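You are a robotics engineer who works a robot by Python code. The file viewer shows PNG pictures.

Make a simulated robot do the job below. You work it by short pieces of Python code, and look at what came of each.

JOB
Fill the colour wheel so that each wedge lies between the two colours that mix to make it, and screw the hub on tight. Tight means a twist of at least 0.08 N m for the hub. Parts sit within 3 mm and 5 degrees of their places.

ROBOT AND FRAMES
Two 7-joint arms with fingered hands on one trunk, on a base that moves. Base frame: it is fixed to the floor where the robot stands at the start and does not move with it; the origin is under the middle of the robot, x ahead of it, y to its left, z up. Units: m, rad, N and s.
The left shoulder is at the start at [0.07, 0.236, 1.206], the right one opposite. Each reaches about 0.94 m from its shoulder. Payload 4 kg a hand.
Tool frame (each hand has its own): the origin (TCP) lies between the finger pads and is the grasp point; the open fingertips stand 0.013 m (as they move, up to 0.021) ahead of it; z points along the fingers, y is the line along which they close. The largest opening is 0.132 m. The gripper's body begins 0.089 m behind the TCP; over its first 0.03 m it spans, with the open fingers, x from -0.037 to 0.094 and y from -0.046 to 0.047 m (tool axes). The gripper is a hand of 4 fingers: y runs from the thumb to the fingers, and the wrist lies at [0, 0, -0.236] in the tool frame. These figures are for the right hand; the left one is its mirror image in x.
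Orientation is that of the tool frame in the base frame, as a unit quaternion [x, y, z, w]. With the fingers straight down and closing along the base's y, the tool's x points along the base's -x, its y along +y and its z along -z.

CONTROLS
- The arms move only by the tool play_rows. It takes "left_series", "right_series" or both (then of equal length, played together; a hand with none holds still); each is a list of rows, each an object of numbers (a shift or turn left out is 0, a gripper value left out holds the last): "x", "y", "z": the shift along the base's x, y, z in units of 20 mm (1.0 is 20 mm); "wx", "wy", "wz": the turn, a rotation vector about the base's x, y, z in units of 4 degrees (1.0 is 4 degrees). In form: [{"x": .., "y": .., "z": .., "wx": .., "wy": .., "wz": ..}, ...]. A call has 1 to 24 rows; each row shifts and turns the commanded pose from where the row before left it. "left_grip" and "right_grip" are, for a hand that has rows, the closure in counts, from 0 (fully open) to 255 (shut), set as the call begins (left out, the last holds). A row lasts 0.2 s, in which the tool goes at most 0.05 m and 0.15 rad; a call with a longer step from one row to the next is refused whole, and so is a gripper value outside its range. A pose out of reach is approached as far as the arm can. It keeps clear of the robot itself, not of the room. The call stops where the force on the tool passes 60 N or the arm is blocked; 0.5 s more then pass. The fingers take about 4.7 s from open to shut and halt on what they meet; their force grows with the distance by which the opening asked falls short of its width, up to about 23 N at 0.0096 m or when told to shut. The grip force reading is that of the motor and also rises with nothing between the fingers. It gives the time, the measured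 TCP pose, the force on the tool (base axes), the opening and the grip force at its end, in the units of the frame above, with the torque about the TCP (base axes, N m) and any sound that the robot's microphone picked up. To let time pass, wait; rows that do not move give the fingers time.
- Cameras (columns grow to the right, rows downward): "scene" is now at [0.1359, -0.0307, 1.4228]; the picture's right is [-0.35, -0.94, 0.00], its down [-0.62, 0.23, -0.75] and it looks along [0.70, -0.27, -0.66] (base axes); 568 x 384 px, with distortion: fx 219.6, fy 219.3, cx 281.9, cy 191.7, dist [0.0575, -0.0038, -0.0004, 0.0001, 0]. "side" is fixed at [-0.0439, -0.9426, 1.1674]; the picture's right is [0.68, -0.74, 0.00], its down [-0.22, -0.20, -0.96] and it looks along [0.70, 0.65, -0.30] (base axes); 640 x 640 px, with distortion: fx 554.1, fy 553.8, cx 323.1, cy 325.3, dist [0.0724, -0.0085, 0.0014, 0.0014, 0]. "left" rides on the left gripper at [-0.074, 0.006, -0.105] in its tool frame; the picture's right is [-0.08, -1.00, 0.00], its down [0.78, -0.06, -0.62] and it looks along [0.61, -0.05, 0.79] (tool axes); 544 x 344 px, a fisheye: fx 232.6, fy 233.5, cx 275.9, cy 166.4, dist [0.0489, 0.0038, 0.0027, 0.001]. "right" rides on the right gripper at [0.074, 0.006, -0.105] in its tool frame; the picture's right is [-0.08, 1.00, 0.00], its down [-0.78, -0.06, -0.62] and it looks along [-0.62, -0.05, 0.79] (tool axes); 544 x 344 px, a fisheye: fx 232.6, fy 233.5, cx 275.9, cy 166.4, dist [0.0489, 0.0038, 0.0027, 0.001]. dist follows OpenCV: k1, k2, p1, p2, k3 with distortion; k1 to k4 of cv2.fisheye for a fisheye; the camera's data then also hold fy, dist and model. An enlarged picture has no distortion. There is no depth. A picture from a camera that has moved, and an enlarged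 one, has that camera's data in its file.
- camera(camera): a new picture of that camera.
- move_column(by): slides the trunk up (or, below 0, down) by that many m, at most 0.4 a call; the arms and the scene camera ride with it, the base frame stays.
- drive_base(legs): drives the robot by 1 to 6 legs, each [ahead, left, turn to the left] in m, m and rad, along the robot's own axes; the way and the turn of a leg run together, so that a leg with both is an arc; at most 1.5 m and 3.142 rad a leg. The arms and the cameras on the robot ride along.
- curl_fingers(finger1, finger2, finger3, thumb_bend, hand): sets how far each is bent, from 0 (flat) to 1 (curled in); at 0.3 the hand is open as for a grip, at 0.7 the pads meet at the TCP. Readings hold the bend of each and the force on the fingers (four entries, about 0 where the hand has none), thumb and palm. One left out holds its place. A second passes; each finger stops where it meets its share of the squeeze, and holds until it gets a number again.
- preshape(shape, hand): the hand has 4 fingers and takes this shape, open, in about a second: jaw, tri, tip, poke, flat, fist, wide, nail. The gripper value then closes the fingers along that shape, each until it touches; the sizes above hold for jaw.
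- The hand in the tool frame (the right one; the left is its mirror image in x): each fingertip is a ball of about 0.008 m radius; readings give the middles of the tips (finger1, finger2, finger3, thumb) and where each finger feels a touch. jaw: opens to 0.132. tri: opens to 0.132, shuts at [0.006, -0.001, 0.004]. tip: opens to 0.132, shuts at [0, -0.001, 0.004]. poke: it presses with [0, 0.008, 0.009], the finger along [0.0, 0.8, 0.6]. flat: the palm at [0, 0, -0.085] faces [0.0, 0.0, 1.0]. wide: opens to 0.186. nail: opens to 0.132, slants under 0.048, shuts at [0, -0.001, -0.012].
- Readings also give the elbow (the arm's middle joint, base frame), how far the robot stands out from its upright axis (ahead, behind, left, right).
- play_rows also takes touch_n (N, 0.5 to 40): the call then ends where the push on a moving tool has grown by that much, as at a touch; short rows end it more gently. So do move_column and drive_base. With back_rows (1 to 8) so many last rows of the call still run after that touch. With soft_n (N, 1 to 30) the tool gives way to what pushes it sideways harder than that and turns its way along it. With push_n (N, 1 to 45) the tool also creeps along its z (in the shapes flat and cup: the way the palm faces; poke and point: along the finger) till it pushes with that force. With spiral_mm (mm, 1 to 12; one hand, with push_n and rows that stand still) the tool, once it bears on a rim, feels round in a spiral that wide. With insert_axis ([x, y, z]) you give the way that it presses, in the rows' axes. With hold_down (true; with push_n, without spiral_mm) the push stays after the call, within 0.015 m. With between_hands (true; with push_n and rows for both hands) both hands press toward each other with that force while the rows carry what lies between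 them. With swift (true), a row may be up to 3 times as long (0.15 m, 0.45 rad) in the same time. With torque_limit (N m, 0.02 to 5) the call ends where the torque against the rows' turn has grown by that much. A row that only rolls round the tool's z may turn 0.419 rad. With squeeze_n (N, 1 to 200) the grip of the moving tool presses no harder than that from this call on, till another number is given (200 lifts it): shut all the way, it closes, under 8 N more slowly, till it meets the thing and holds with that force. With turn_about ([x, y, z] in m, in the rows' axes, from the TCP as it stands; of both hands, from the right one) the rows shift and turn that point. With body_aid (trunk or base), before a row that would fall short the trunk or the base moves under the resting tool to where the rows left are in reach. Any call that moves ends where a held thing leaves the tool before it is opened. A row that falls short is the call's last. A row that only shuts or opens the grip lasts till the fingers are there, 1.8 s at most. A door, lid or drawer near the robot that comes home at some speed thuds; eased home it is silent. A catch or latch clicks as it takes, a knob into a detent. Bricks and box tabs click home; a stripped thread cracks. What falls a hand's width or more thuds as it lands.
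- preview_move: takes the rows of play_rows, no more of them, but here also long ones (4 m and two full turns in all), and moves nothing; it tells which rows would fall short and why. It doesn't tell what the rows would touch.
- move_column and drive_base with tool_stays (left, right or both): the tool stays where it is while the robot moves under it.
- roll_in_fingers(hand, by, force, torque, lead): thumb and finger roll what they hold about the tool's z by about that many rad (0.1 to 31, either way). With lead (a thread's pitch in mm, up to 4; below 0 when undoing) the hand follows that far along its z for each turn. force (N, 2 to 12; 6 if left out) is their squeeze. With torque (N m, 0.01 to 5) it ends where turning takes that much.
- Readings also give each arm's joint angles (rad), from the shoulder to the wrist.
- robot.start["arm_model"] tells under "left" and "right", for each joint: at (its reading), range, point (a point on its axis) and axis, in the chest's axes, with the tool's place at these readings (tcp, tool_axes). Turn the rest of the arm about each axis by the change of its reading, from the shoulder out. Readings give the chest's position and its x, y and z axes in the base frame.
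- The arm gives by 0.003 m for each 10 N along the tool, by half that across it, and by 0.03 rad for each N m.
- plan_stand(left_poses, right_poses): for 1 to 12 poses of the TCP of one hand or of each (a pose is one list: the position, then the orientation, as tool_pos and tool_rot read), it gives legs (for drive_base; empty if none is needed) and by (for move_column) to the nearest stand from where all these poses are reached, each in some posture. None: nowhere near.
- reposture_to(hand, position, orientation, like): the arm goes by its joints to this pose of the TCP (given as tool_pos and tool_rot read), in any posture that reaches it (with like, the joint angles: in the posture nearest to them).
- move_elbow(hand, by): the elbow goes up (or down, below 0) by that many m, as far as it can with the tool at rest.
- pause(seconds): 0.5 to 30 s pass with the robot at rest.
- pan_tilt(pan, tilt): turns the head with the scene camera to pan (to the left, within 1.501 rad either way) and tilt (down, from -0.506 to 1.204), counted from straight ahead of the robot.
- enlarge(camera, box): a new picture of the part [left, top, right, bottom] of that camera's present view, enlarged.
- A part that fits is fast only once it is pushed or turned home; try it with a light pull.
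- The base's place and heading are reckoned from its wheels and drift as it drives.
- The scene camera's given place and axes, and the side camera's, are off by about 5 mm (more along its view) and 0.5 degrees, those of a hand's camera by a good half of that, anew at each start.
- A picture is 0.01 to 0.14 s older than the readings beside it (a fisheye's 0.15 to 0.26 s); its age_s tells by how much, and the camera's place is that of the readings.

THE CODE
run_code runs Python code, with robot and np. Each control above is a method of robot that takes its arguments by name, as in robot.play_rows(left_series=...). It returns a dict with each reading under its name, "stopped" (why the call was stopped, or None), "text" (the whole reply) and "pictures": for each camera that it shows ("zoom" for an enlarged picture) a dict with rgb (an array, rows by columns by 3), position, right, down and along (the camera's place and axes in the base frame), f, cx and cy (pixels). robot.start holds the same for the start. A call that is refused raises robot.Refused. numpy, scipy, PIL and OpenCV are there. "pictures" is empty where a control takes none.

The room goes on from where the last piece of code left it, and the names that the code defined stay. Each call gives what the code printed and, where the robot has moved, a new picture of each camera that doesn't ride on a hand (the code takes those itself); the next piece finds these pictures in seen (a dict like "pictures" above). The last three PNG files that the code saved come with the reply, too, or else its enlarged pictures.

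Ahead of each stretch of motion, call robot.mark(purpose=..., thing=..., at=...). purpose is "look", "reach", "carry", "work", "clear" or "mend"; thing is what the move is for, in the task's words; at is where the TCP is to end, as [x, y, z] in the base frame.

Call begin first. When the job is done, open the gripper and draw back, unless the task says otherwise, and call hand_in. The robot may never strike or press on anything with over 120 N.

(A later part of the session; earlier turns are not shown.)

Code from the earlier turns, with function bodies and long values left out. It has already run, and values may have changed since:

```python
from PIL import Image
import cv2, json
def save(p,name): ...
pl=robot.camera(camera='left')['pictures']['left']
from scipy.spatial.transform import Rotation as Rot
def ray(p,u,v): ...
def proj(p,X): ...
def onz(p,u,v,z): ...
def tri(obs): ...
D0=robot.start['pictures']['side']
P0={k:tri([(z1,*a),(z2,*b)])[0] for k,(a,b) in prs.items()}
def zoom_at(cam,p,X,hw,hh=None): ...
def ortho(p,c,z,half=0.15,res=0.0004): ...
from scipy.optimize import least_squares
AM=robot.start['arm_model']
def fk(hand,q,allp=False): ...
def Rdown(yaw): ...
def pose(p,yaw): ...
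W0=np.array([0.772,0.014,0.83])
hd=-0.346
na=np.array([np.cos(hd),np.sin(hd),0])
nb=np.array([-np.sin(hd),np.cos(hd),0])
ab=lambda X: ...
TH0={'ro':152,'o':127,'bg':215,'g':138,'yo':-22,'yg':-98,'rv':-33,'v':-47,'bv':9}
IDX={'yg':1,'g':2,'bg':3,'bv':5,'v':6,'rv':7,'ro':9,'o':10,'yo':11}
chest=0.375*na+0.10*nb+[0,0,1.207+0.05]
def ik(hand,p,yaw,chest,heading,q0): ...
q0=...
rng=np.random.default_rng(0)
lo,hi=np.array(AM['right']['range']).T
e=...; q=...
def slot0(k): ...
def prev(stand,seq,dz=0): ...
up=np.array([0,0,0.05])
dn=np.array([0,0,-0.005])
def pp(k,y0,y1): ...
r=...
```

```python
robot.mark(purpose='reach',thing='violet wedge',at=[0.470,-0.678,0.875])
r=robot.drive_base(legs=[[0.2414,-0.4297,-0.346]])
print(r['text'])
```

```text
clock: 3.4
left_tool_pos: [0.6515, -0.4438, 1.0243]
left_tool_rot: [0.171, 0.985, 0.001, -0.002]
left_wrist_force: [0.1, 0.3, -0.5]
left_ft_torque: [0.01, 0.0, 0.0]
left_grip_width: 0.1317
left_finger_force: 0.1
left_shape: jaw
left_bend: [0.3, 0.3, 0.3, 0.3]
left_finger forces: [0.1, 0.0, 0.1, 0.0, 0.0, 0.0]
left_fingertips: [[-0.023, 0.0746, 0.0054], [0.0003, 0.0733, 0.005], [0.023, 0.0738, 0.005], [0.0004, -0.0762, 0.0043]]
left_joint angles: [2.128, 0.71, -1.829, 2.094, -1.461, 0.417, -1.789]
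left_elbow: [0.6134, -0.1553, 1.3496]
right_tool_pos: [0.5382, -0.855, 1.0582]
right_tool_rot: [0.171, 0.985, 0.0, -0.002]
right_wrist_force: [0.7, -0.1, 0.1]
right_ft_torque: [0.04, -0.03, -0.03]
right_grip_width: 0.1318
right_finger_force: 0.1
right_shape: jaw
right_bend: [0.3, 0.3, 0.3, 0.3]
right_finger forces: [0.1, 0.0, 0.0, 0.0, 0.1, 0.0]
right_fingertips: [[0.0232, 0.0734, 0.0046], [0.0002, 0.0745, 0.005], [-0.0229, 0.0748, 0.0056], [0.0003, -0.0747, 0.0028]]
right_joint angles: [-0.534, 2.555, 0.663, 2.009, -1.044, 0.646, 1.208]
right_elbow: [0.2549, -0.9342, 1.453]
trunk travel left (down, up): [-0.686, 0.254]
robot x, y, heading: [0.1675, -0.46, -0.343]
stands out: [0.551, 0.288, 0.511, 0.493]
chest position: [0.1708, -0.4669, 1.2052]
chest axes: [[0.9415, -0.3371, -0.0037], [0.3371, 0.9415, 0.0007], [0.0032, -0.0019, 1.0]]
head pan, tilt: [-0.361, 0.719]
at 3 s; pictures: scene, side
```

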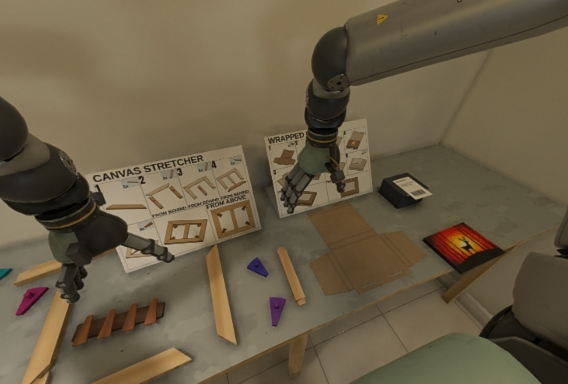

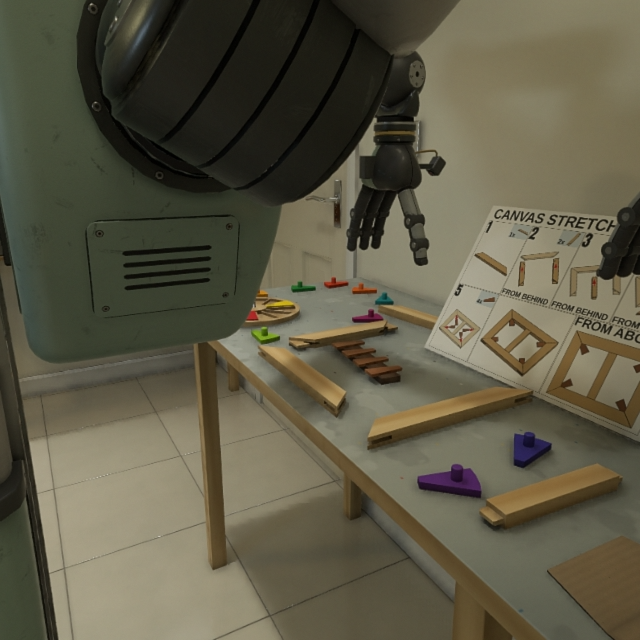

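```python
from scipy.ndimage import map_coordinates, gaussian_filter
ST=r
WS=dict(xt=0.0436,wt=0.0055,x1=0.021,w1=0.0228,x2=0.0237,w2=0.0077,T=0.008,rk=0.007,hk=0.016)
def wpoly(s): return np.array([[-s['xt'],-s['wt'],0],[s['x1'],-s['w1'],0],[s['x2'],-s['w2'],0],[s['x2'],s['w2'],0],[s['x1'],s['w1'],0],[-s['xt'],s['wt'],0]])
def wedge_samples(s,c):
    # c: camera in wedge frame (only picks the visible edges). gives points, tangents, kinds
    V=wpoly(s); P=[];T=[];K=[]; dz=np.array([0,0,-s['T']]); vis=[]
    def seg(a,b,n,k):
        for t in (np.arange(n)+1)/(n+1): P.append(a+(b-a)*t);T.append((b-a)/np.linalg.norm(b-a));K.append(k)
    V0=wpoly(WS)
    for i,n in enumerate([24,6,6,6,24,6]):
        a,b=V[i],V[(i+1)%6]; e=V0[(i+1)%6]-V0[i]; nr=np.array([e[1],-e[0],0]);nr/=np.linalg.norm(nr)
        seg(a,b,n,0); v=(c-V0[i])@nr/np.linalg.norm(c-V0[i]); vis.append(v)
        if v>0.15: seg(a+dz,b+dz,n,1)
    for i in range(6):
        if vis[i]>0.15 and vis[i-1]<0: seg(V[i],V[i]+dz,3,1)
        if vis[i-1]>0.15 and vis[i]<0: seg(V[i]+dz,V[i],3,1)
    ph=np.arctan2(c[1],c[0]); d=np.hypot(c[0],c[1]); al=np.arccos(min(0.007/d,1))
    for sg in (1,-1):
        b=s['rk']*np.array([np.cos(ph+sg*al),np.sin(ph+sg*al),0]); t=b+[0,0,s['hk']-0.003]
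        seg(b,t,6,2) if sg>0 else seg(t,b,6,2)
    for a in np.linspace(-al*.85,al*.85,9):
        P.append(s['rk']*np.array([np.cos(ph+a),np.sin(ph+a),0]));T.append(np.array([-np.sin(ph+a),np.cos(ph+a),0]));K.append(2)
    rr=0.0025
    for a in np.linspace(al+.2,2*np.pi-al-.2,9):
        u=np.array([np.cos(ph+a),np.sin(ph+a),0]); m=(s['rk']-rr)*u+[0,0,s['hk']-rr]; v=c-m
        e=np.arctan2(-(v@u),v[2]); P.append(m+rr*(np.cos(e)*u+[0,0,np.sin(e)]));T.append(np.array([-u[1],u[0],0]));K.append(3)
    return np.array(P),np.array(T),np.array(K)
def hidden_cyl(P,c,cx,rad,z0,z1):
    h=np.zeros(len(P),bool)
    for z in np.linspace(z0+1e-3,z1,12):
        t=(z-P[:,2])/(c[2]-P[:,2]); Q=P+(c-P)*t[:,None]
        h|=(t>0)&(np.hypot(Q[:,0]-cx[0],Q[:,1]-cx[1])<rad)
    return h
def prep(p):
    if '_g' not in p:
        im=np.asarray(p['rgb']).astype(float)
        p['_g']=gaussian_filter(np.sqrt(im+4)*16,(1.0,1.0,0))
        p['_hsv']=cv2.cvtColor(cv2.GaussianBlur(im.astype(np.float32)/255,(0,0),1.0),cv2.COLOR_RGB2HSV)
def find_edges(p,uv,n,rng,thr=2.0):
    prep(p); H,W=p['_g'].shape[:2]; s=np.arange(-rng-1,rng+1.01,0.5); t=np.stack([-n[:,1],n[:,0]],1); pr_=0
    for o in (-2,0,2):
        Q=uv[:,None]+s[None,:,None]*n[:,None]+o*t[:,None]
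        pr_=pr_+np.stack([map_coordinates(p['_g'][...,c],[Q[...,1],Q[...,0]],order=1,mode='nearest') for c in range(3)],-1)/3
    g=np.linalg.norm(pr_[:,2:]-pr_[:,:-2],axis=-1); ss=s[1:-1]
    pk=np.zeros_like(g,bool); pk[:,1:-1]=(g[:,1:-1]>=g[:,:-2])&(g[:,1:-1]>=g[:,2:])&(g[:,1:-1]>thr)
    sc=np.where(pk,np.minimum(g,15)*np.exp(-.5*(ss/(rng*.6))**2),0); j=np.clip(sc.argmax(1),1,len(ss)-2); i=np.arange(len(uv))
    a,b,c=g[i,j-1],g[i,j],g[i,j+1]; off=ss[j]+0.25*(a-c)/np.minimum(a-2*b+c,-1e-6)
    ok=sc.max(1)>0; off=np.where(ok,off,0)
    E=uv+off[:,None]*n; ok&=(E[:,0]>3)&(E[:,1]>3)&(E[:,0]<W-4)&(E[:,1]<H-4)
    return E,ok
HUE={'ro':8,'o':22,'yo':36,'yg':78,'g':132,'bg':180,'bv':255,'v':285,'rv':325,'y':49,'r':357,'b':225}
def is_col(p,uv,k):
    prep(p); H,W=p['_g'].shape[:2]
    h=p['_hsv'][np.clip(uv[:,1].round().astype(int),0,H-1),np.clip(uv[:,0].round().astype(int),0,W-1)]
    smin=0.74 if k in('o','yo','ro','y') else 0.45
    return (np.abs((h[:,0]-HUE[k]+180)%360-180)<22)&(h[:,1]>smin)
def poseRt(x): return (Rot.from_rotvec([x[4],x[5],0])*Rot.from_euler('z',x[3])).as_matrix(),np.array(x[:3])
def normals(p,X,T):
    uv=proj(p,X); d=proj(p,X+T*2e-4)-uv; d/=np.linalg.norm(d,axis=1)[:,None]+1e-12
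    return uv,np.stack([-d[:,1],d[:,0]],1)   # outward for ccw outlines seen from above
def wedge_match(p,x,k,rng,s=None):
    s=s or WS; R,t=poseRt(x); c=R.T@(p['position']-t); P,T,K=wedge_samples(s,c)
    uv,n=normals(p,P@R.T+t,T@R.T); E,ok=find_edges(p,uv,n,rng)
    ok&=~((K<2)&hidden_cyl(P,c,(0,0),s['rk']+.001,0,s['hk']+.001)); ok&=is_col(p,E-3*n,k)
    return c,E,n,ok
def fit_wedge(ps,x0,k,free=(0,1,3),rngs=(14,10,7,5,3,3)):
    x=np.array(x0,float); free=list(free)
    for rg in rngs:
        M=[wedge_match(p,x,k,rg) for p in ps]; PP=[wedge_samples(WS,m[0])[0] for m in M]
        def f(v):
            y=x.copy();y[free]=v;R,t=poseRt(y)
            return np.concatenate([((proj(p,P@R.T+t)-E)*n).sum(1)[ok] for p,P,(c,E,n,ok) in zip(ps,PP,M)])
        s=least_squares(f,x[free],loss='cauchy',f_scale=max(rg/4,.7),x_scale=np.array([1,1,1,30,30,30])[free]*1e-3); x[free]=s.x
    return x,(len(s.fun),round(float(np.median(np.abs(s.fun))),2))
def coarse_wedge(p,x0,k,span=0.02,ths=range(-12,13,3)):
    # slide the silhouette over the colour mask
    prep(p); H,W=p['_g'].shape[:2]; uu,vv=np.meshgrid(np.arange(0,W,2),np.arange(0,H,2))
    m=is_col(p,np.stack([uu.ravel(),vv.ravel()],1).astype(float),k).reshape(uu.shape).astype(np.float32); best=None
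    for dth in ths:
        x=np.array(x0,float);x[3]+=np.radians(dth)
        for it in range(2):
            R,t=poseRt(x); V=wpoly(WS); t_=np.zeros_like(m)
            a=np.linspace(0,6.28,16); C=np.stack([np.cos(a),np.sin(a),0*a],1)*WS['rk']
            for S in (np.r_[V,V-[0,0,WS['T']]],np.r_[C,C+[0,0,WS['hk']-.001]]):
                cv2.fillConvexPoly(t_,cv2.convexHull((proj(p,S@R.T+t)/2).round().astype(np.int32)),1)
            pad=int(span*p['f']/((t-p['position'])@p['along'])/2)
            cc=cv2.matchTemplate(np.pad(m,pad),t_,cv2.TM_CCORR); j,i=np.unravel_index(cc.argmax(),cc.shape)
            u,v=proj(p,t)[0]+2*np.array([i-pad,j-pad]); x[:3]=onz(p,u,v,t[2]); sc=cc.max()/np.sqrt(t_.sum()+1)
        if best is None or sc>best[0]: best=(sc,x)
    return best[1]
def draw(p,sets,name=None,scale=1.5):
    im=cv2.resize(np.asarray(p['rgb']).astype(np.uint8),None,fx=scale,fy=scale,interpolation=cv2.INTER_CUBIC)
    for X,col in sets:
        for u,v in proj(p,X):
            if abs(u)<3000 and abs(v)<3000: cv2.circle(im,(int(((u+.5)*scale-.5)*16),int(((v+.5)*scale-.5)*16)),20,col,-1,cv2.LINE_AA,4)
    if name: Image.fromarray(im).save(name)
    return im
def wpts(p,x):
    R,t=poseRt(x); return wedge_samples(WS,R.T@(p['position']-t))[0]@R.T+t
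def fx(x): return f"[{x[0]:.4f} {x[1]:.4f} {x[2]:.4f}] th {np.degrees(x[3]):.1f} tilt {np.degrees(x[4]):.1f} {np.degrees(x[5]):.1f}"
cams={c:robot.camera(camera=c)['pictures'][c] for c in ['scene','left','right','side']}
ims=[];OB={}
for k in ['v','bv']:
    OB[k]=[]
    for c,hw in [('scene',36),('left',36),('right',40),('side',54)]:
        p=zoom_at(c,cams[c],P0[k]-[0,0,.015],hw)
        x=coarse_wedge(p,[*P0[k][:2],0.8125,np.radians(TH0[k]),0,0],k); x,q=fit_wedge([p],x,k)
        x6,q6=fit_wedge([p],x,k,free=(0,1,2,3),rngs=(7,5,3,3))
        print(k,c,fx(x),q,'|',fx(x6),q6); OB[k].append((p,x6))
        ims.append(cv2.resize(draw(p,[(wpts(p,x6),(255,255,0))]),(450,450),interpolation=cv2.INTER_AREA))
Image.fromarray(np.vstack([np.hstack(ims[:4]),np.hstack(ims[4:])])).save('a.png')
```

```text
v scene [0.4745 -0.6834 0.8125] th -47.3 tilt 0.0 0.0 (94, 0.21) | [0.4770 -0.6852 0.8041] th -47.3 tilt 0.0 0.0 (97, 0.37)
v left [0.4765 -0.6753 0.8125] th -46.9 tilt 0.0 0.0 (103, 0.43) | [0.4783 -0.6736 0.8150] th -47.0 tilt 0.0 0.0 (104, 0.29)
v right [0.4735 -0.6737 0.8125] th -48.9 tilt 0.0 0.0 (22, 0.52) | [0.4753 -0.6661 0.7940] th -48.1 tilt 0.0 0.0 (22, 0.38)
v side [0.4682 -0.6791 0.8125] th -46.9 tilt 0.0 0.0 (123, 0.42) | [0.4666 -0.6799 0.8136] th -46.9 tilt 0.0 0.0 (122, 0.5)
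bv scene [0.6020 -0.7105 0.8125] th 8.9 tilt 0.0 0.0 (127, 0.14) | [0.6060 -0.7128 0.8041] th 8.9 tilt 0.0 0.0 (126, 0.31)
bv left [0.6060 -0.7020 0.8125] th 9.1 tilt 0.0 0.0 (127, 0.46) | [0.6068 -0.7006 0.8147] th 9.2 tilt 0.0 0.0 (131, 0.33)
bv right [0.6033 -0.7019 0.8125] th 9.2 tilt 0.0 0.0 (109, 0.3) | [0.6042 -0.7010 0.8100] th 9.1 tilt 0.0 0.0 (112, 0.52)
bv side [0.5987 -0.7058 0.8125] th 9.1 tilt 0.0 0.0 (118, 1.15) | [0.5912 -0.7084 0.8166] th 9.2 tilt 0.0 0.0 (116, 0.3)
at 3 s; pictures: a.png
```

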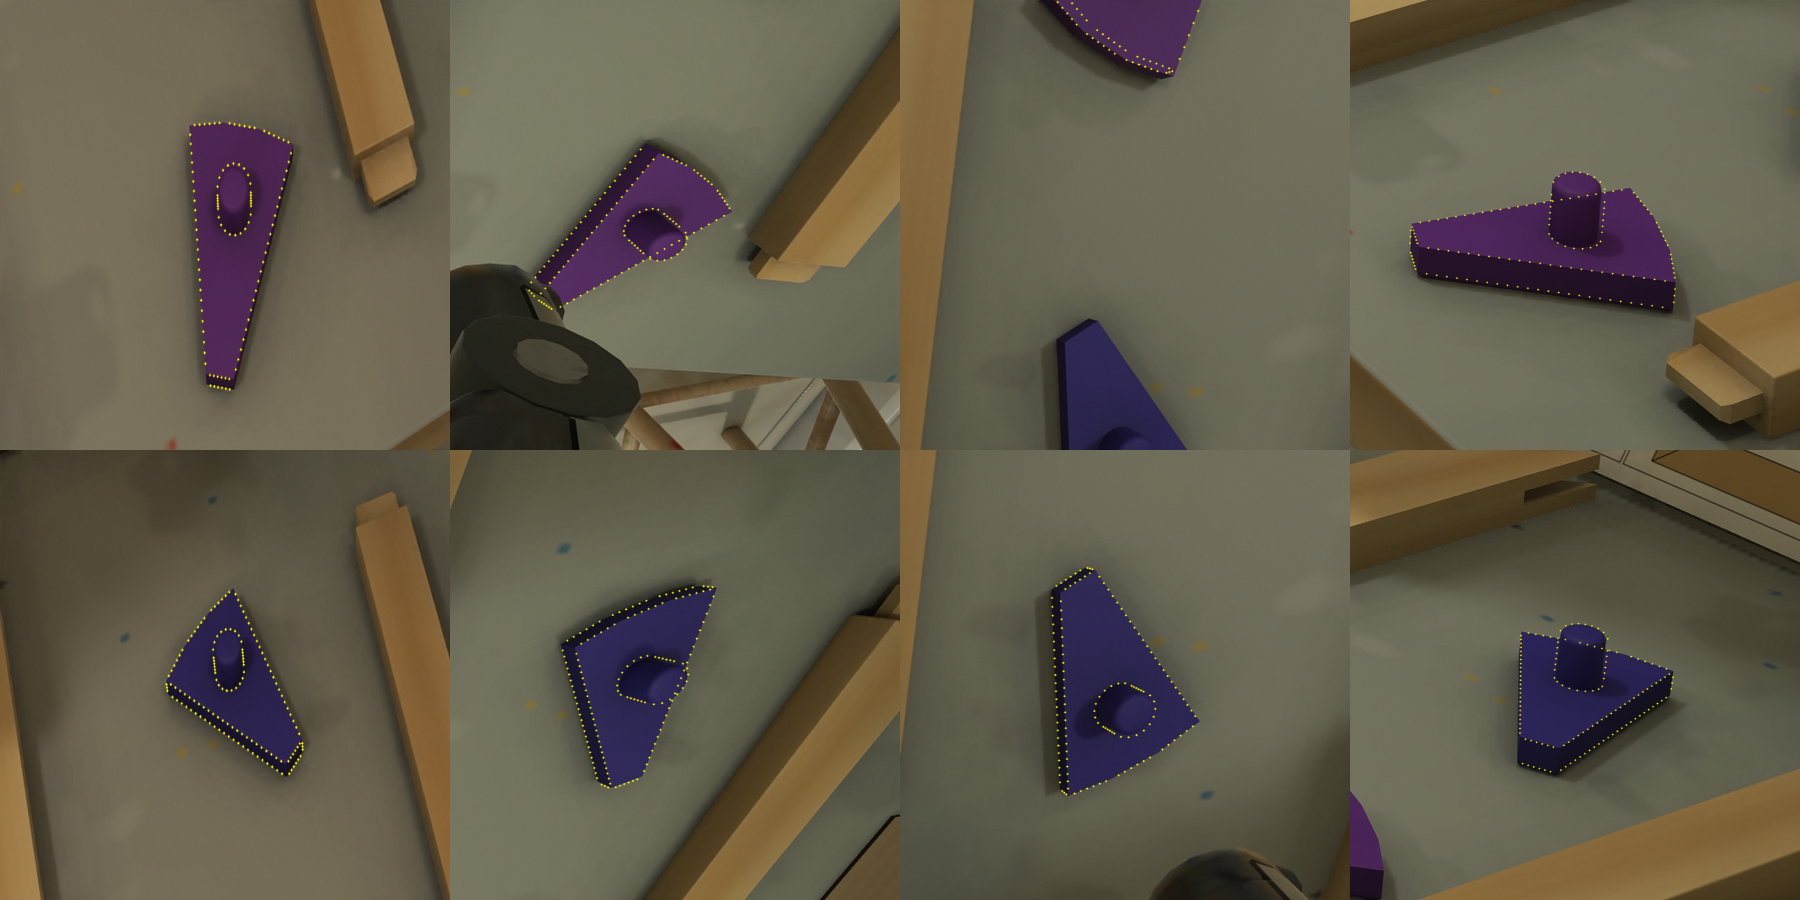

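```python
def cur():
    return np.array(ST['left_tool_pos']),Rot.from_quat(ST['left_tool_rot'])
YAW=-20.
def yaw_now():
    m=cur()[1].as_matrix(); y=np.degrees(np.arctan2(-m[1,0],-m[0,0])); return YAW+(y-YAW+180)%360-180
def brief(r):
    print('t',r['clock'],'stop',r['stopped'],'pos',r['left_tool_pos'],'yaw %.1f'%yaw_now(),'z-axis',cur()[1].as_matrix()[:,2].round(3),'F',r['left_wrist_force'],'T',r['left_ft_torque'],'w',r['left_grip_width'],'ff',r['left_finger forces'],'q',r['left_joint angles'])
def play(rows,**kw):
    global ST,YAW
    y=yaw_now()+4*sum(q.get('wz',0) for q in rows)
    ST=robot.play_rows(left_series=rows,**kw); YAW=y; brief(ST); return ST
def mkrows(P,Rs):
    rows=[]
    for i in range(1,len(P)):
        d=(P[i]-P[i-1])/0.02; w=np.degrees((Rs[i]*Rs[i-1].inv()).as_rotvec())/4
        rows.append(dict(zip(['x','y','z','wx','wy','wz'],[round(float(v),4) for v in np.r_[d,w]])))
    return rows
def path(goal,yaw,lift=0.,drop=0.,n=None,tilt=None,vmax=0.04,hold=0.):
    # bezier that leaves upward by lift and comes down by drop; the turn starts once hold m are travelled
    p0,R0=cur(); y0=yaw_now(); g=np.array(goal,float); u=np.linspace(0,1,400)[:,None]
    a=p0+[0,0,lift] if lift else p0+(g-p0)/3; b=g+[0,0,drop] if drop else p0+2*(g-p0)/3
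    C=(1-u)**5*p0+5*(1-u)**4*u*((p0+a)/2 if not lift else a)+10*(1-u)**3*u**2*a+10*(1-u)**2*u**3*b+5*(1-u)*u**4*((g+b)/2 if not drop else b)+u**5*g
    s=np.r_[0,np.cumsum(np.linalg.norm(np.diff(C,axis=0),axis=1))]; L=s[-1]
    E0=(R0*Rdown(y0).inv()).as_rotvec(); E1=np.zeros(3) if tilt is None else np.array(tilt)
    def prof(t,r=0.2):
        t=np.clip(t,0,1); v=1/(1-r)
        return np.where(t<r,v*t*t/2/r,np.where(t>1-r,1-v*(1-t)**2/2/r,v*(t-r/2)))
    for N in range(n or 2,60):
        t=np.linspace(0,1,N+1); f=prof(t,0.35); t0=np.interp(hold/max(L,1e-9),f,t) if hold else 0
        h=prof((t-t0)/(1-t0),0.15)
        P=np.stack([np.interp(f*L,s,C[:,i]) for i in range(3)],1)
        Rs=[Rot.from_rotvec(E0*(1-k)+E1*k)*Rdown(y0+(yaw-y0)*k) for k in h]
        if np.linalg.norm(np.diff(P,axis=0),axis=1).max()<=vmax and max((Rs[i+1]*Rs[i].inv()).magnitude() for i in range(N))<=0.146: break
    return mkrows(P,Rs)
def go(rows,**kw):
    pv=robot.preview_move(left_series=rows[:24])
    if 'every row is in reach' not in pv['text']:
        print(pv['text']); raise RuntimeError('not in reach')
    for i in range(0,len(rows),24):
        r=play(rows[i:i+24],**kw)
        if r['stopped']: break
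    return r
cnt=lambda w:int(round(255*(1-w/0.132)))
def hand_pic(): return robot.camera(camera='left')['pictures']['left']
def zoom_pts(cam,p,X,margin=8):
    uv=proj(p,X); H,W=p['rgb'].shape[:2]; lo=np.maximum(uv.min(0)-margin,0); hi=np.minimum(uv.max(0)+margin,[W,H])
    return robot.enlarge(camera=cam,box=[int(lo[0]),int(lo[1]),int(hi[0]),int(hi[1])])['pictures']['zoom']
XW={'v':np.array([0.4765,-0.6753,0.8125,np.radians(-47),0,0]),'bv':np.array([0.605,-0.702,0.8125,np.radians(9.1),0,0])}
goal=[0.4765,-0.6753,0.862]
rows=path(goal,43,drop=0.04,n=16)
pv=robot.preview_move(left_series=rows); print(len(rows),pv['text'])
pv2=robot.preview_move(left_series=rows+[dict(x=6.4,y=-1.35,wz=14),dict(z=-1.7)]); print(pv2['text'])
if 'every row' in pv['text']:
    robot.mark(purpose='reach',thing='violet wedge',at=[0.4765,-0.6753,0.828])
    ST=robot.preshape(shape='tip',hand='left')
    go(path(goal,43,drop=0.04,n=16),left_grip=cnt(0.036)); print(ST['left_fingertips'])
    hp=hand_pic(); save(hp,'l.png')
    hz=zoom_pts('left',hp,wpts(hp,XW['v']),15); draw(hz,[(wpts(hz,XW['v']),(255,255,0))],'a.png')
    save(zoom_at('side',D0,np.array(goal),110),'b.png')
```

```text
16 every row is in reach
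left fingertips at the last pose, as now bent (base frame): [[0.442, -0.605, 0.858], [0.425, -0.62, 0.858], [0.408, -0.636, 0.858], [0.527, -0.73, 0.859]]
every row is in reach
left fingertips at the last pose, as now bent (base frame): [[0.527, -0.69, 0.824], [0.53, -0.713, 0.824], [0.534, -0.736, 0.824], [0.678, -0.69, 0.825]]
t 8.5 stop None pos [0.4745, -0.6743, 0.8638] yaw 42.8 z-axis [-0.01   0.003 -1.   ] F [0.5, -0.4, -0.1] T [-0.04, 0.0, 0.0] w 0.0373 ff [0.0, 0.0, 0.0, 0.0, 0.0, 0.0] q [1.805, -0.101, -1.871, 1.862, -1.192, 0.133, -0.098]
[[-0.0232, 0.103, -0.0129], [-0.0003, 0.0256, 0.0046], [0.0227, 0.1029, -0.0117], [0.0002, -0.0275, 0.003]]
at 8 s; pictures: scene, side, l.png, a.png, b.png
```

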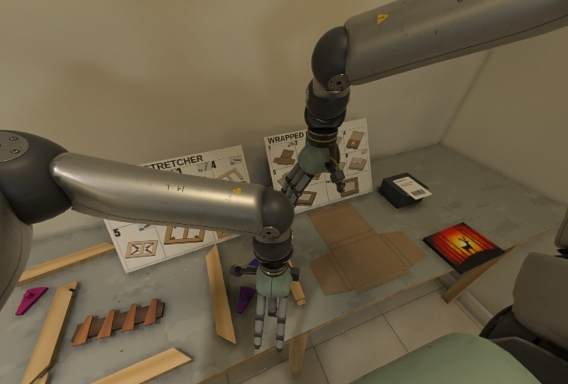

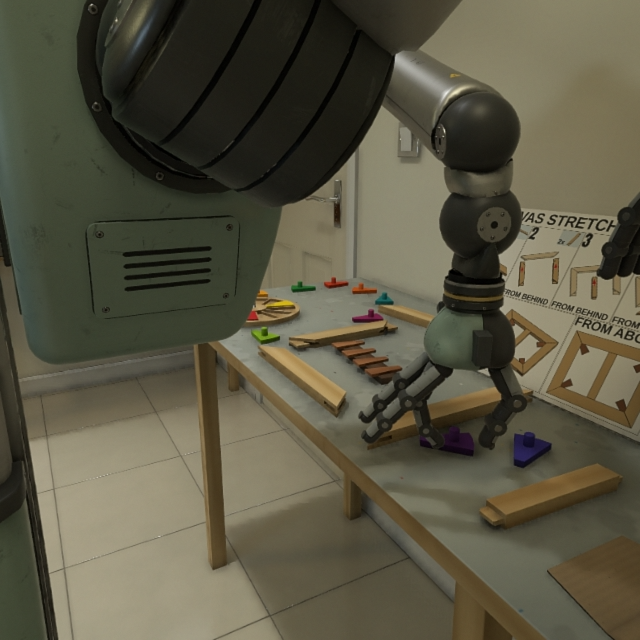

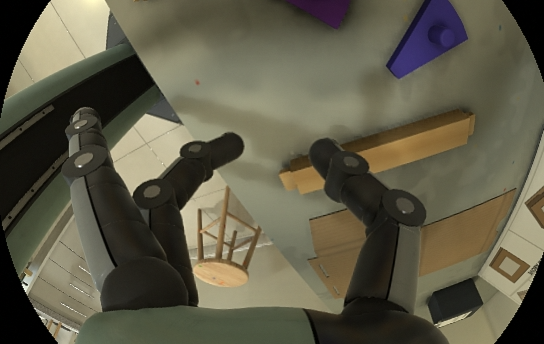

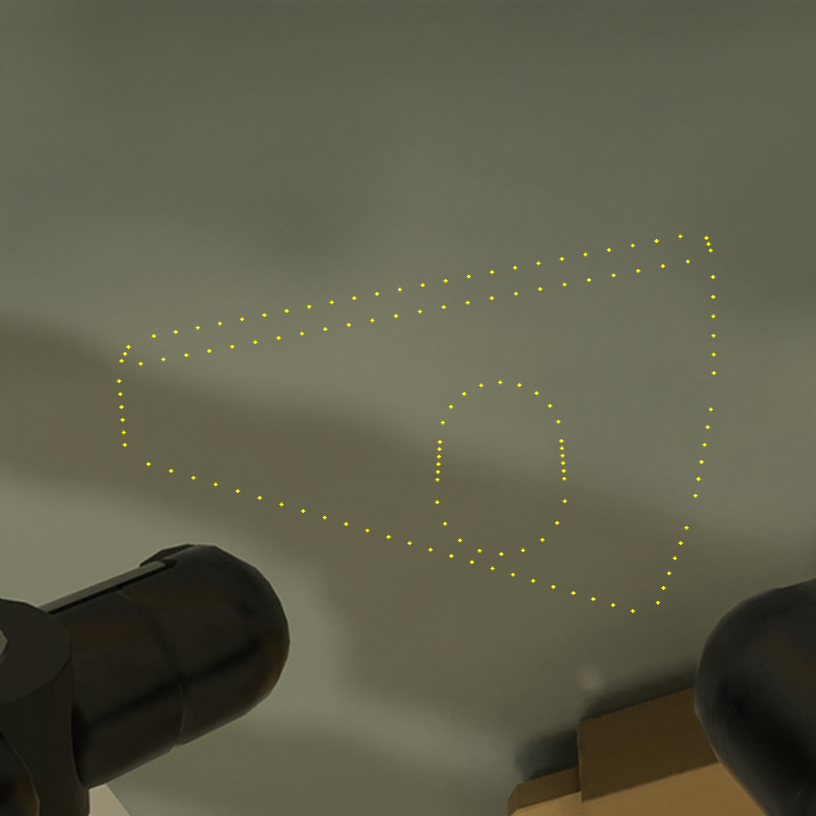

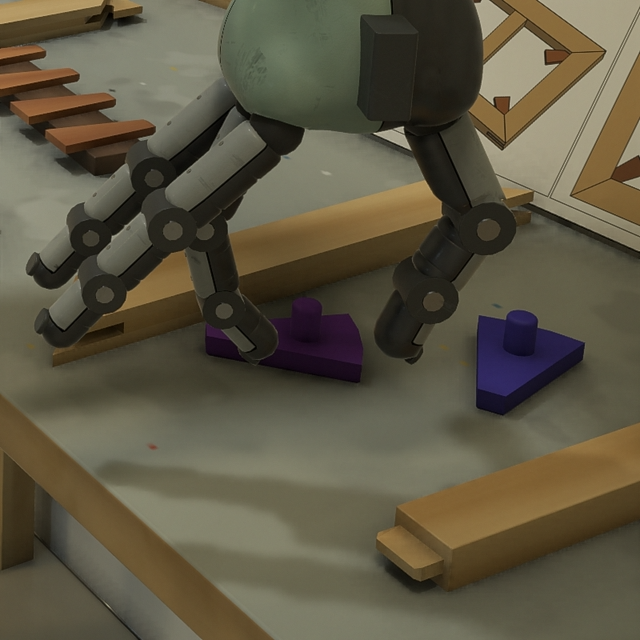

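```python
print(ST['text'][-400:])
sz=zoom_at('side',D0,np.array(goal),110)
Xv=onz(sz,307,334,0.8125); print(Xv)
ims=[]
sz=zoom_at('side',D0,Xv,54)
x=coarse_wedge(sz,[*Xv,np.radians(-47),0,0],'v',ths=range(-21,22,3)); xs,q=fit_wedge([sz],x,'v'); print('side',fx(xs),q)
draw(sz,[(wpts(sz,xs),(255,255,0))],'a.png',1.2)
x=xs+[0.007,0.004,0,0,0,0]
hz=zoom_pts('left',hp,wpts(hp,x),15); xl,q=fit_wedge([hz],x,'v',rngs=(30,20,14,10,7,5,3)); print('left',fx(xl),q)
draw(hz,[(wpts(hz,xl),(255,255,0))],'b.png')
hb=zoom_pts('left',hp,wpts(hp,XW['bv']),10); x=coarse_wedge(hb,XW['bv'],'bv'); xb,q=fit_wedge([hb],x,'bv'); print('bv',fx(xb),q)
xb,q=fit_wedge([hb],xb,'bv',free=(0,1,2,3)); print('bv',fx(xb),q); OB['bv'].append((hb,xb))
xb6,q=fit_wedge([hb],xb,'bv',free=range(6)); print('bv',fx(xb6),q)
draw(hb,[(wpts(hb,xb),(255,255,0))],'c.png')
```

```text
right_elbow: [0.2595, -0.9342, 1.4511]
left joints allow a turn about the tool's z of: [3.142, -3.142]
trunk travel left (down, up): [-0.686, 0.254]
robot x, y, heading: [0.1675, -0.46, -0.343]
stands out: [0.533, 0.288, 0.297, 0.494]
chest position: [0.1693, -0.4659, 1.2065]
chest axes: [[0.9416, -0.3368, -0.0033], [0.3368, 0.9416, 0.0013], [0.0027, -0.0024, 1.0]]
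head pan, tilt: [-0.361, 0.719]
[ 0.5477 -0.6312  0.8125]
side [0.5461 -0.6316 0.8125] th -54.5 tilt 0.0 0.0 (86, 0.74)
left [0.5531 -0.6248 0.8125] th -55.1 tilt 0.0 0.0 (55, 0.28)
bv [0.6050 -0.6987 0.8125] th 9.0 tilt 0.0 0.0 (113, 0.59)
bv [0.6046 -0.6985 0.8131] th 9.0 tilt 0.0 0.0 (109, 0.42)
bv [0.6049 -0.6985 0.8130] th 8.5 tilt -0.9 0.6 (113, 0.4)
at 8 s; pictures: a.png, b.png, c.png
```

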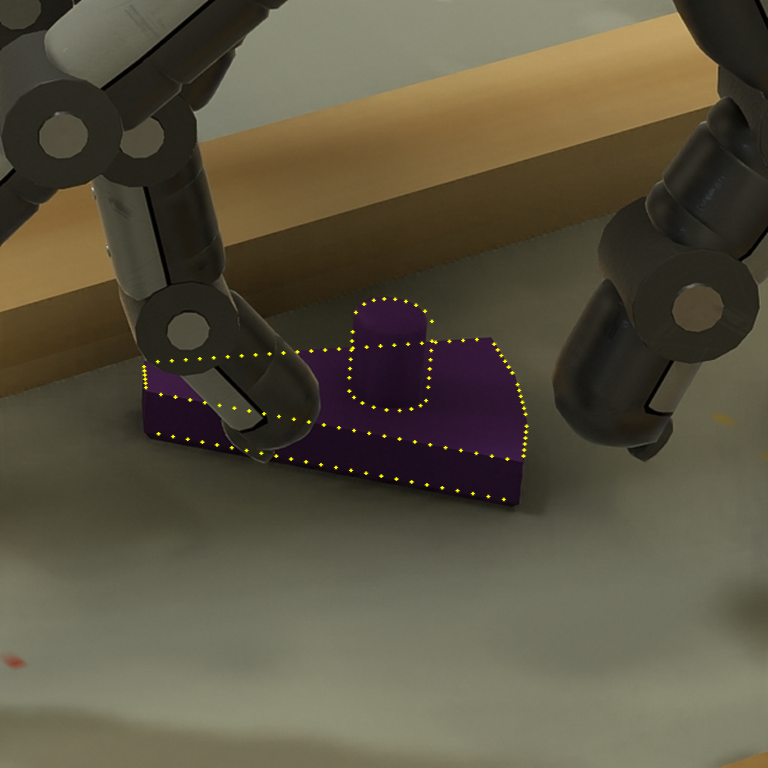

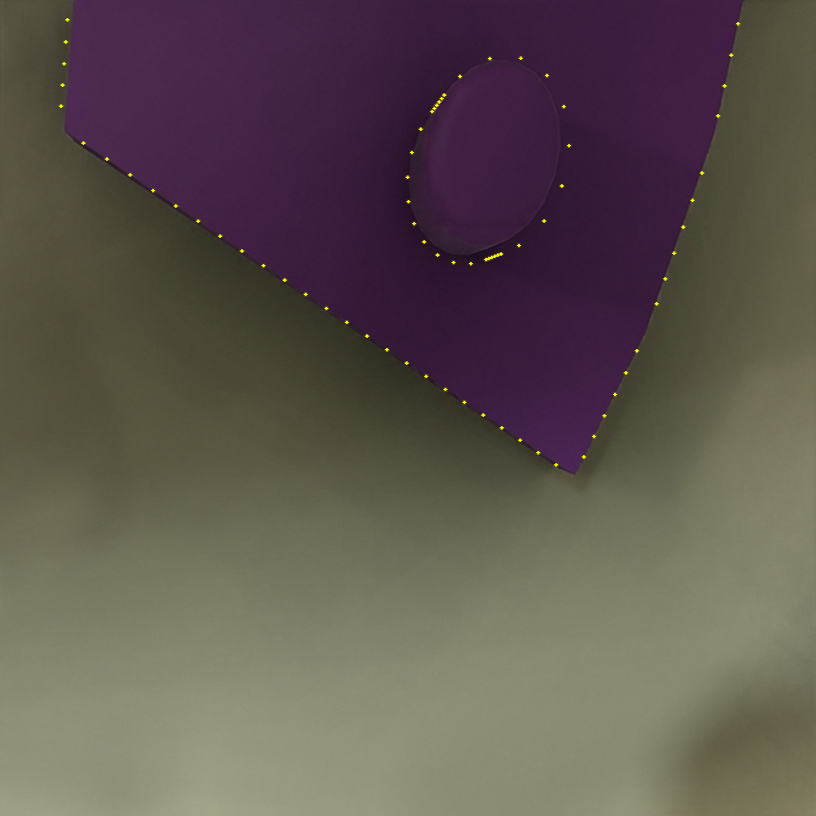

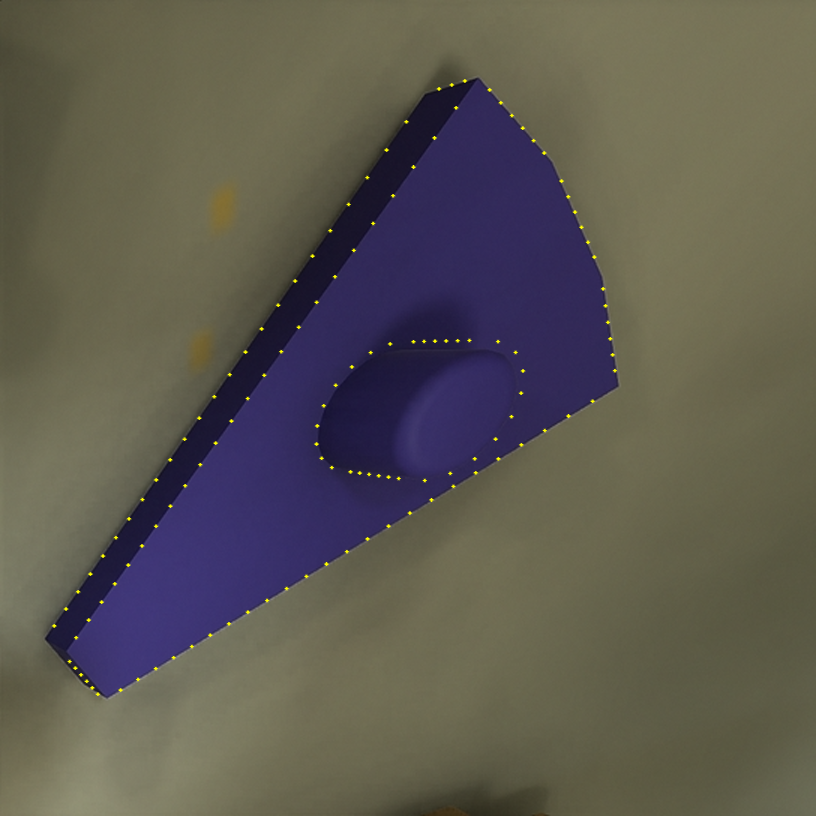

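```python
def fit_shape(obs,keys=('xt','wt','x1','w1','x2','w2','T','rk','hk')):
    global WS
    X=[np.array(x) for p,x,k in obs]; L0=WS['xt']+WS['x2']
    for rg in (10,7,4,3):
        M=[wedge_match(p,x,k,rg) for (p,_,k),x in zip(obs,X)]
        def f(v):
            s=dict(WS); s.update(zip(keys,v[:len(keys)])); out=[[(s['xt']+s['x2']-L0)*1e5]]
            for i,((p,_,k),(c,E,n,ok)) in enumerate(zip(obs,M)):
                y=v[len(keys)+6*i:len(keys)+6*i+6]; R,t=poseRt(y); P=wedge_samples(s,c)[0]
                out+= [((proj(p,P@R.T+t)-E)*n).sum(1)[ok],y[4:]*100]
            return np.concatenate(out)
        s=least_squares(f,np.r_[[WS[k] for k in keys],np.concatenate(X)],loss='soft_l1',f_scale=rg/5,x_scale=np.r_[np.ones(len(keys)),np.tile([1,1,1,30,30,30],len(X))]*1e-3,max_nfev=15)
        WS.update(zip(keys,map(float,s.x[:len(keys)]))); X=list(s.x[len(keys):].reshape(-1,6))
    print({k:round(v*1000,2) for k,v in WS.items()},np.median(np.abs(s.fun))); return X
CAL=[]  # (picture, tool pos, tool rot, thing, pose)
CAL+=[(OB['bv'][1][0],np.array(r['left_tool_pos']),Rot.from_quat(r['left_tool_rot']),'bv'),(hb,*cur(),'bv'),(hz,*cur(),'v')]
obs=[(hb,xb,'bv'),(hz,xl,'v'),(sz,xs,'v'),(*OB['bv'][1],'bv'),(*OB['v'][1],'v'),(*OB['bv'][2],'bv'),(*OB['bv'][3],'bv')]
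XW['v']=xl
robot.mark(purpose='reach',thing='violet wedge',at=[0.553,-0.625,0.829])
go(path([0.553,-0.6255,0.853],35,drop=0.008,n=6),left_grip=cnt(0.028)); print(ST['left_fingertips'])
hp=hand_pic(); save(hp,'l.png')
hz=zoom_pts('left',hp,wpts(hp,XW['v']),22); x=coarse_wedge(hz,XW['v'],'v',span=0.01); x,q=fit_wedge([hz],x,'v'); print(fx(x),q)
obs.append((hz,x,'v'))
X=fit_shape(obs)
for y in X: print(fx(y))
def tips():
    p,R=cur(); return p+R.apply(np.array(ST['left_fingertips']))
def ball(p,c,r=0.008):
    d=c-p['position']; d/=np.linalg.norm(d); a=np.cross(d,[0,0,1]);a/=np.linalg.norm(a);b=np.cross(d,a);t=np.linspace(0,6.28,30)[:,None]
    return c+r*(np.cos(t)*a+np.sin(t)*b)
draw(hz,[(wpts(hz,X[-1]),(255,255,0)),(ball(hz,tips()[1]),(0,255,255)),(ball(hz,tips()[3]),(0,255,255))],'a.png')
save(zoom_at('side',D0,cur()[0]-[0,0,.015],60),'b.png')
```

```text
t 10.1 stop None pos [0.5536, -0.6261, 0.8534] yaw 35.0 z-axis [ 0.011 -0.003 -1.   ] F [0.5, -0.9, -0.7] T [-0.02, -0.02, 0.02] w 0.0279 ff [0.0, 0.0, 0.0, 0.0, 0.1, 0.0] q [1.838, 0.086, -1.983, 1.895, -1.127, 0.117, -0.401]
[[-0.023, 0.1026, -0.0125], [0.0005, 0.0213, 0.0052], [0.023, 0.1036, -0.0125], [0.0, -0.0247, 0.0029]]
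[0.5536 -0.6241 0.8125] th -55.4 tilt 0.0 0.0 (70, 0.35)
{'xt': 43.15, 'wt': 5.75, 'x1': 21.58, 'w1': 23.02, 'x2': 24.15, 'w2': 8.44, 'T': 8.72, 'rk': 6.52, 'hk': 16.35} 0.19175210387114613
[0.6053 -0.6995 0.8112] th 9.0 tilt -0.3 -0.3
[0.5532 -0.6244 0.8112] th -55.1 tilt -0.4 0.1
[0.5421 -0.6329 0.8147] th -54.7 tilt -0.1 -0.1
[0.6049 -0.7036 0.8108] th 9.2 tilt -0.3 0.1
[0.4756 -0.6754 0.8119] th -47.1 tilt 0.0 -0.1
[0.6046 -0.7002 0.8077] th 9.2 tilt 0.3 -0.1
[0.5920 -0.7077 0.8160] th 9.0 tilt 0.3 0.0
[0.5527 -0.6243 0.8110] th -55.3 tilt -0.3 -0.5
at 10 s; pictures: scene, side, l.png, a.png, b.png
```

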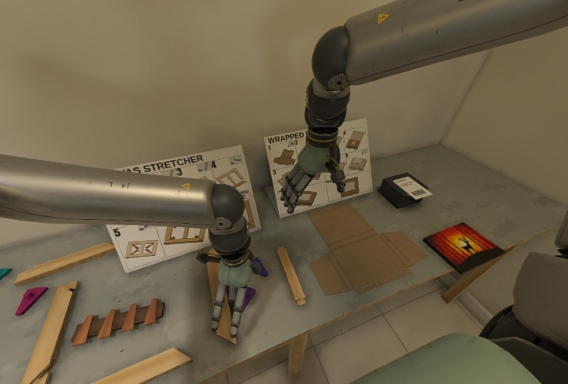

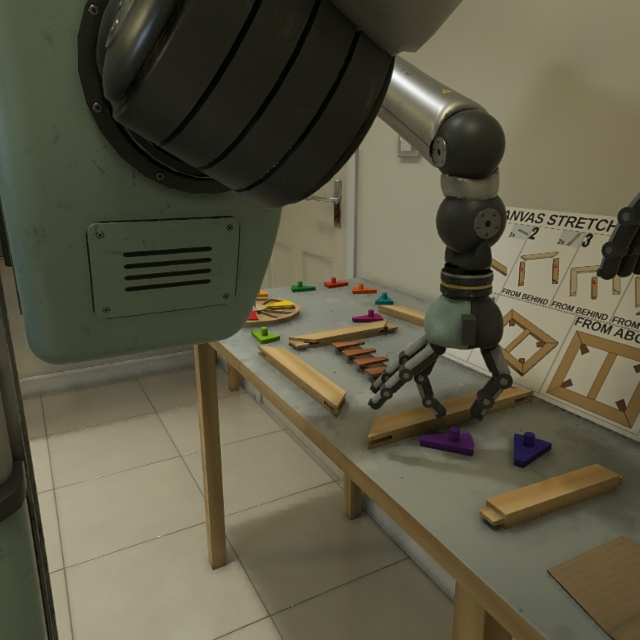

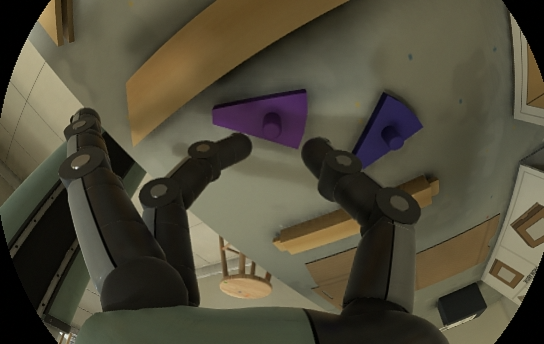

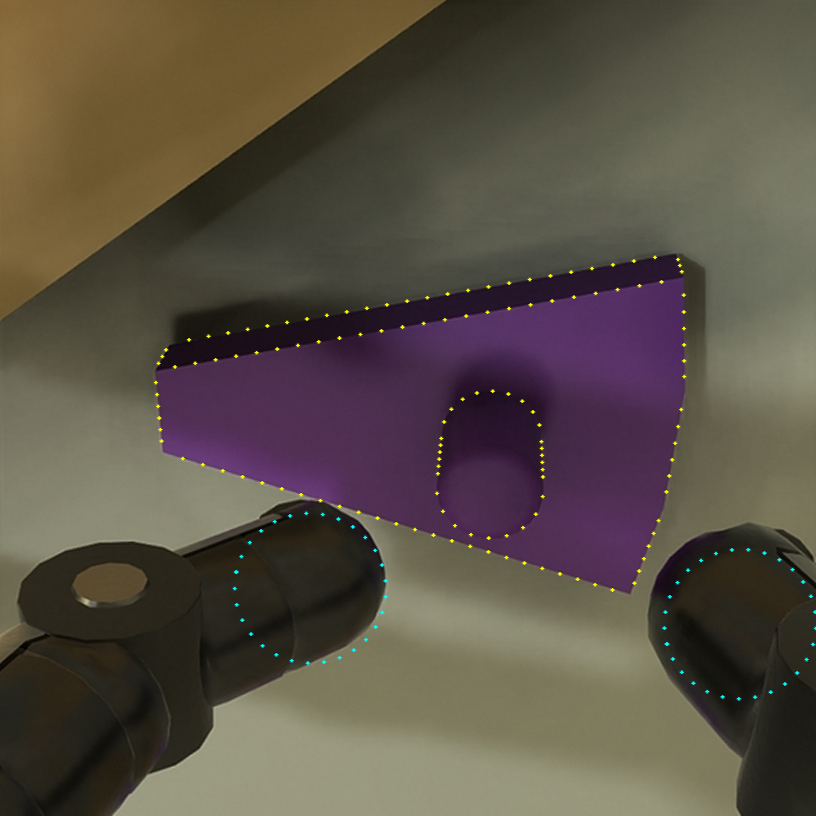

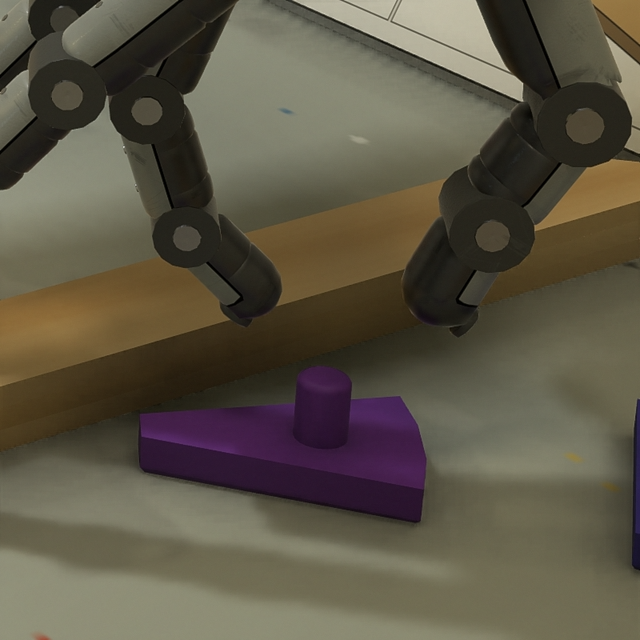

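```python
pr2=robot.camera(camera='right')['pictures']['right']
print(cams['right']['position'],cams['right']['along'],r['right_tool_pos'],r['right_tool_rot'])
print(pr2['position'],pr2['along'],ST['right_tool_pos'],ST['right_tool_rot'])
print(cams['scene']['position'],seen['scene']['position'])
CAL.append((hz,*cur(),'v'))
for p,tp,tr,k in [(pl,np.array(robot.start['left_tool_pos']),Rot.from_quat(robot.start['left_tool_rot']),'')]+CAL:
    print(tr.inv().apply(p['position']-tp),tr.inv().apply(p['along']),tr.inv().apply(p['right']))
print(ST['left_tool_pos'],ST['left_tool_rot'],ST['left_joint angles'])
```

```text
[ 0.4701 -0.8244  1.1613] [ 0.5598 -0.2513 -0.7896] [0.5382, -0.855, 1.0582] [0.171, 0.985, 0.0, -0.002]
[ 0.4693 -0.8246  1.164 ] [ 0.562  -0.2512 -0.788 ] [0.5363, -0.8539, 1.0574] [0.171, 0.985, 0.0, -0.001]
[ 0.2845 -0.5399  1.4227] [ 0.2839 -0.5404  1.4221]
[-0.0745  0.0052 -0.107 ] [ 0.6109 -0.0461  0.7903] [-0.0787 -0.9969  0.0027]
[-0.0756  0.0066 -0.1064] [ 0.6132 -0.0489  0.7885] [-0.0791 -0.9968 -0.0004]
[-0.0752  0.0053 -0.1053] [ 0.6134 -0.0503  0.7882] [-0.0754 -0.9971 -0.005 ]
[-0.0752  0.0053 -0.1053] [ 0.6134 -0.0503  0.7882] [-0.0754 -0.9971 -0.005 ]
[-0.075   0.0057 -0.1064] [ 0.6132 -0.0489  0.7884] [-0.0779 -0.997  -0.0012]
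[0.5536, -0.6261, 0.8534] [-0.301, 0.954, -0.003, 0.005] [1.838, 0.086, -1.983, 1.895, -1.127, 0.117, -0.401]
at 10 s; pictures: none, as the robot has not moved
```

```python
al_=np.array([0.6132,-0.0485,0.7884]);al_/=np.linalg.norm(al_); ri_=np.array([-0.078,-0.997,-0.0007]); ri_-=al_*(ri_@al_); ri_/=np.linalg.norm(ri_)
MNT=dict(R=np.stack([ri_,np.cross(al_,ri_),al_],1)); MNT['t']=np.array([-0.0748,0.0057,-0.1060])+0.00085*MNT['R'][:,1]
def mounted(p):
    tp,tr=cur(); p=dict(p); p['raw']={k:p[k] for k in('position','right','down','along')}; p['tool']=(tp,tr)
    A=tr.as_matrix()@MNT['R']; p.update(position=tp+tr.apply(MNT['t']),right=A[:,0],down=A[:,1],along=A[:,2]); return p
def hand_pic(): return mounted(robot.camera(camera='left')['pictures']['left'])
def hand_zoom(hp,X,m=15): return mounted(zoom_pts('left',hp,X,m))
LOG=[]
def see_wedge(k,x0,span=0.012,free=(0,1,2,3),name='a.png',ths=range(-12,13,3),hp=None):
    hp=hp or hand_pic(); hz=hand_zoom(hp,wpts(hp,x0),10+span*1200)
    x=coarse_wedge(hz,x0,k,span=span,ths=ths); x,q=fit_wedge([hz],x,k,free=(0,1,2,3),rngs=(20,14,10,7))
    hz=hand_zoom(hp,wpts(hp,x),14)
    x,q=fit_wedge([hz],x,k,free=free,rngs=(14,10,7,5,3,3))
    tp,tr=cur(); print(k,fx(x),q,'in tool mm',(tr.inv().apply(x[:3]-tp)*1000).round(1)); LOG.append((k,hz,x))
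    if name: draw(hz,[(wpts(hz,x),(255,255,0))],name,1.3)
    return x
def line(goal,yaw=None,n=4,tilt=None): return path(goal,yaw_now() if yaw is None else yaw,n=n,tilt=tilt)
x=see_wedge('v',XW['v'],name=None); XW['v']=x
g=x[:3]+[0,0,0.015]
play(line(g,n=4),touch_n=2.5)
x1=see_wedge('v',x,span=0.005,name=None)
save(zoom_at('side',D0,cur()[0]-[0.007,0.004,.008],54),'b.png')
```

```text
v [0.5520 -0.6247 0.8112] th -55.6 tilt 0.0 0.0 (78, 0.32) in tool mm [ 0.8  2.4 42.2]
t 11.6 stop None pos [0.5524, -0.6242, 0.8243] yaw 35.2 z-axis [-0.001  0.002 -1.   ] F [0.5, -0.2, 0.2] T [-0.02, 0.03, -0.02] w 0.0279 ff [0.1, 0.0, 0.1, 0.0, 0.1, 0.1] q [1.782, 0.079, -2.019, 1.869, -1.1, 0.077, -0.422]
v [0.5525 -0.6254 0.8082] th -55.0 tilt 0.0 0.0 (70, 0.35) in tool mm [ 0.6 -1.1 16.1]
at 12 s; pictures: scene, side, b.png
```

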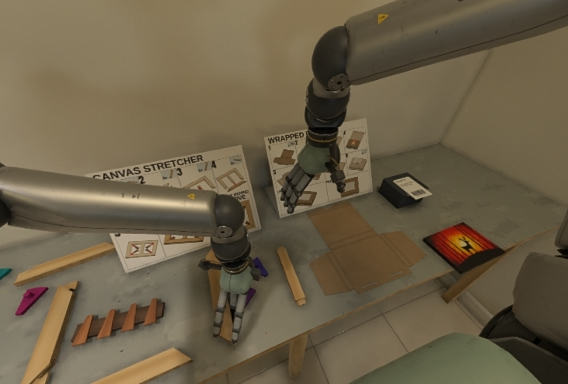

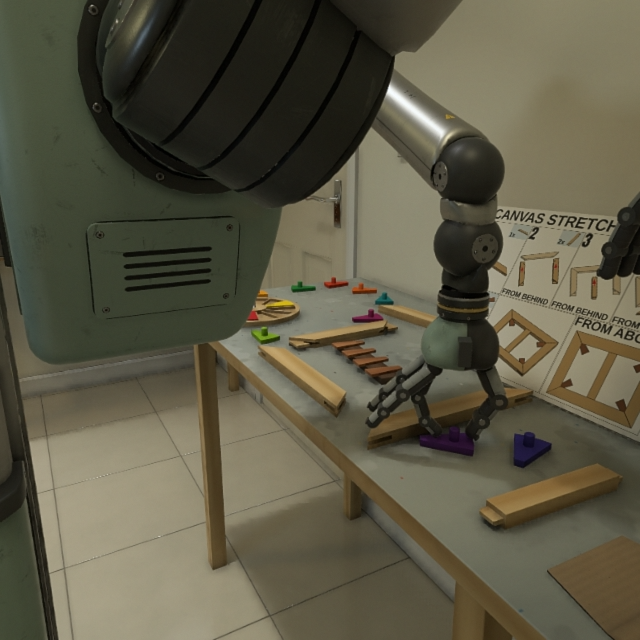

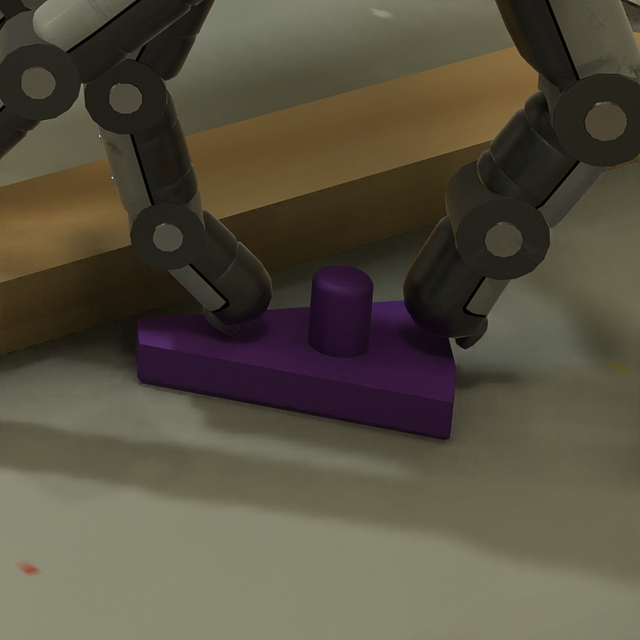

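```python
play([{}],left_grip=255,squeeze_n=8); print(ST['left_fingertips'],ST['left_finger_force'])
x2=see_wedge('v',x1,span=0.005,free=range(6))
save(zoom_at('side',D0,cur()[0]-[0.007,0.004,.008],54),'b.png')
```

```text
t 13.3 stop None pos [0.5525, -0.6244, 0.8247] yaw 35.2 z-axis [ 0.  0. -1.] F [0.8, -0.3, 0.0] T [0.0, 0.0, -0.02] w 0.0111 ff [0.1, 6.5, 0.0, 0.1, 6.5, 0.1] q [1.782, 0.079, -2.018, 1.869, -1.1, 0.077, -0.422]
[[-0.0238, 0.0941, -0.0048], [0.0001, 0.0116, 0.0051], [0.0234, 0.0939, -0.0052], [0.0007, -0.0148, 0.0031]] 8.2
v [0.5529 -0.6262 0.8120] th -54.8 tilt -1.6 -1.0 (57, 0.15) in tool mm [ 0.8 -1.7 12.7]
at 13 s; pictures: scene, side, a.png, b.png
```

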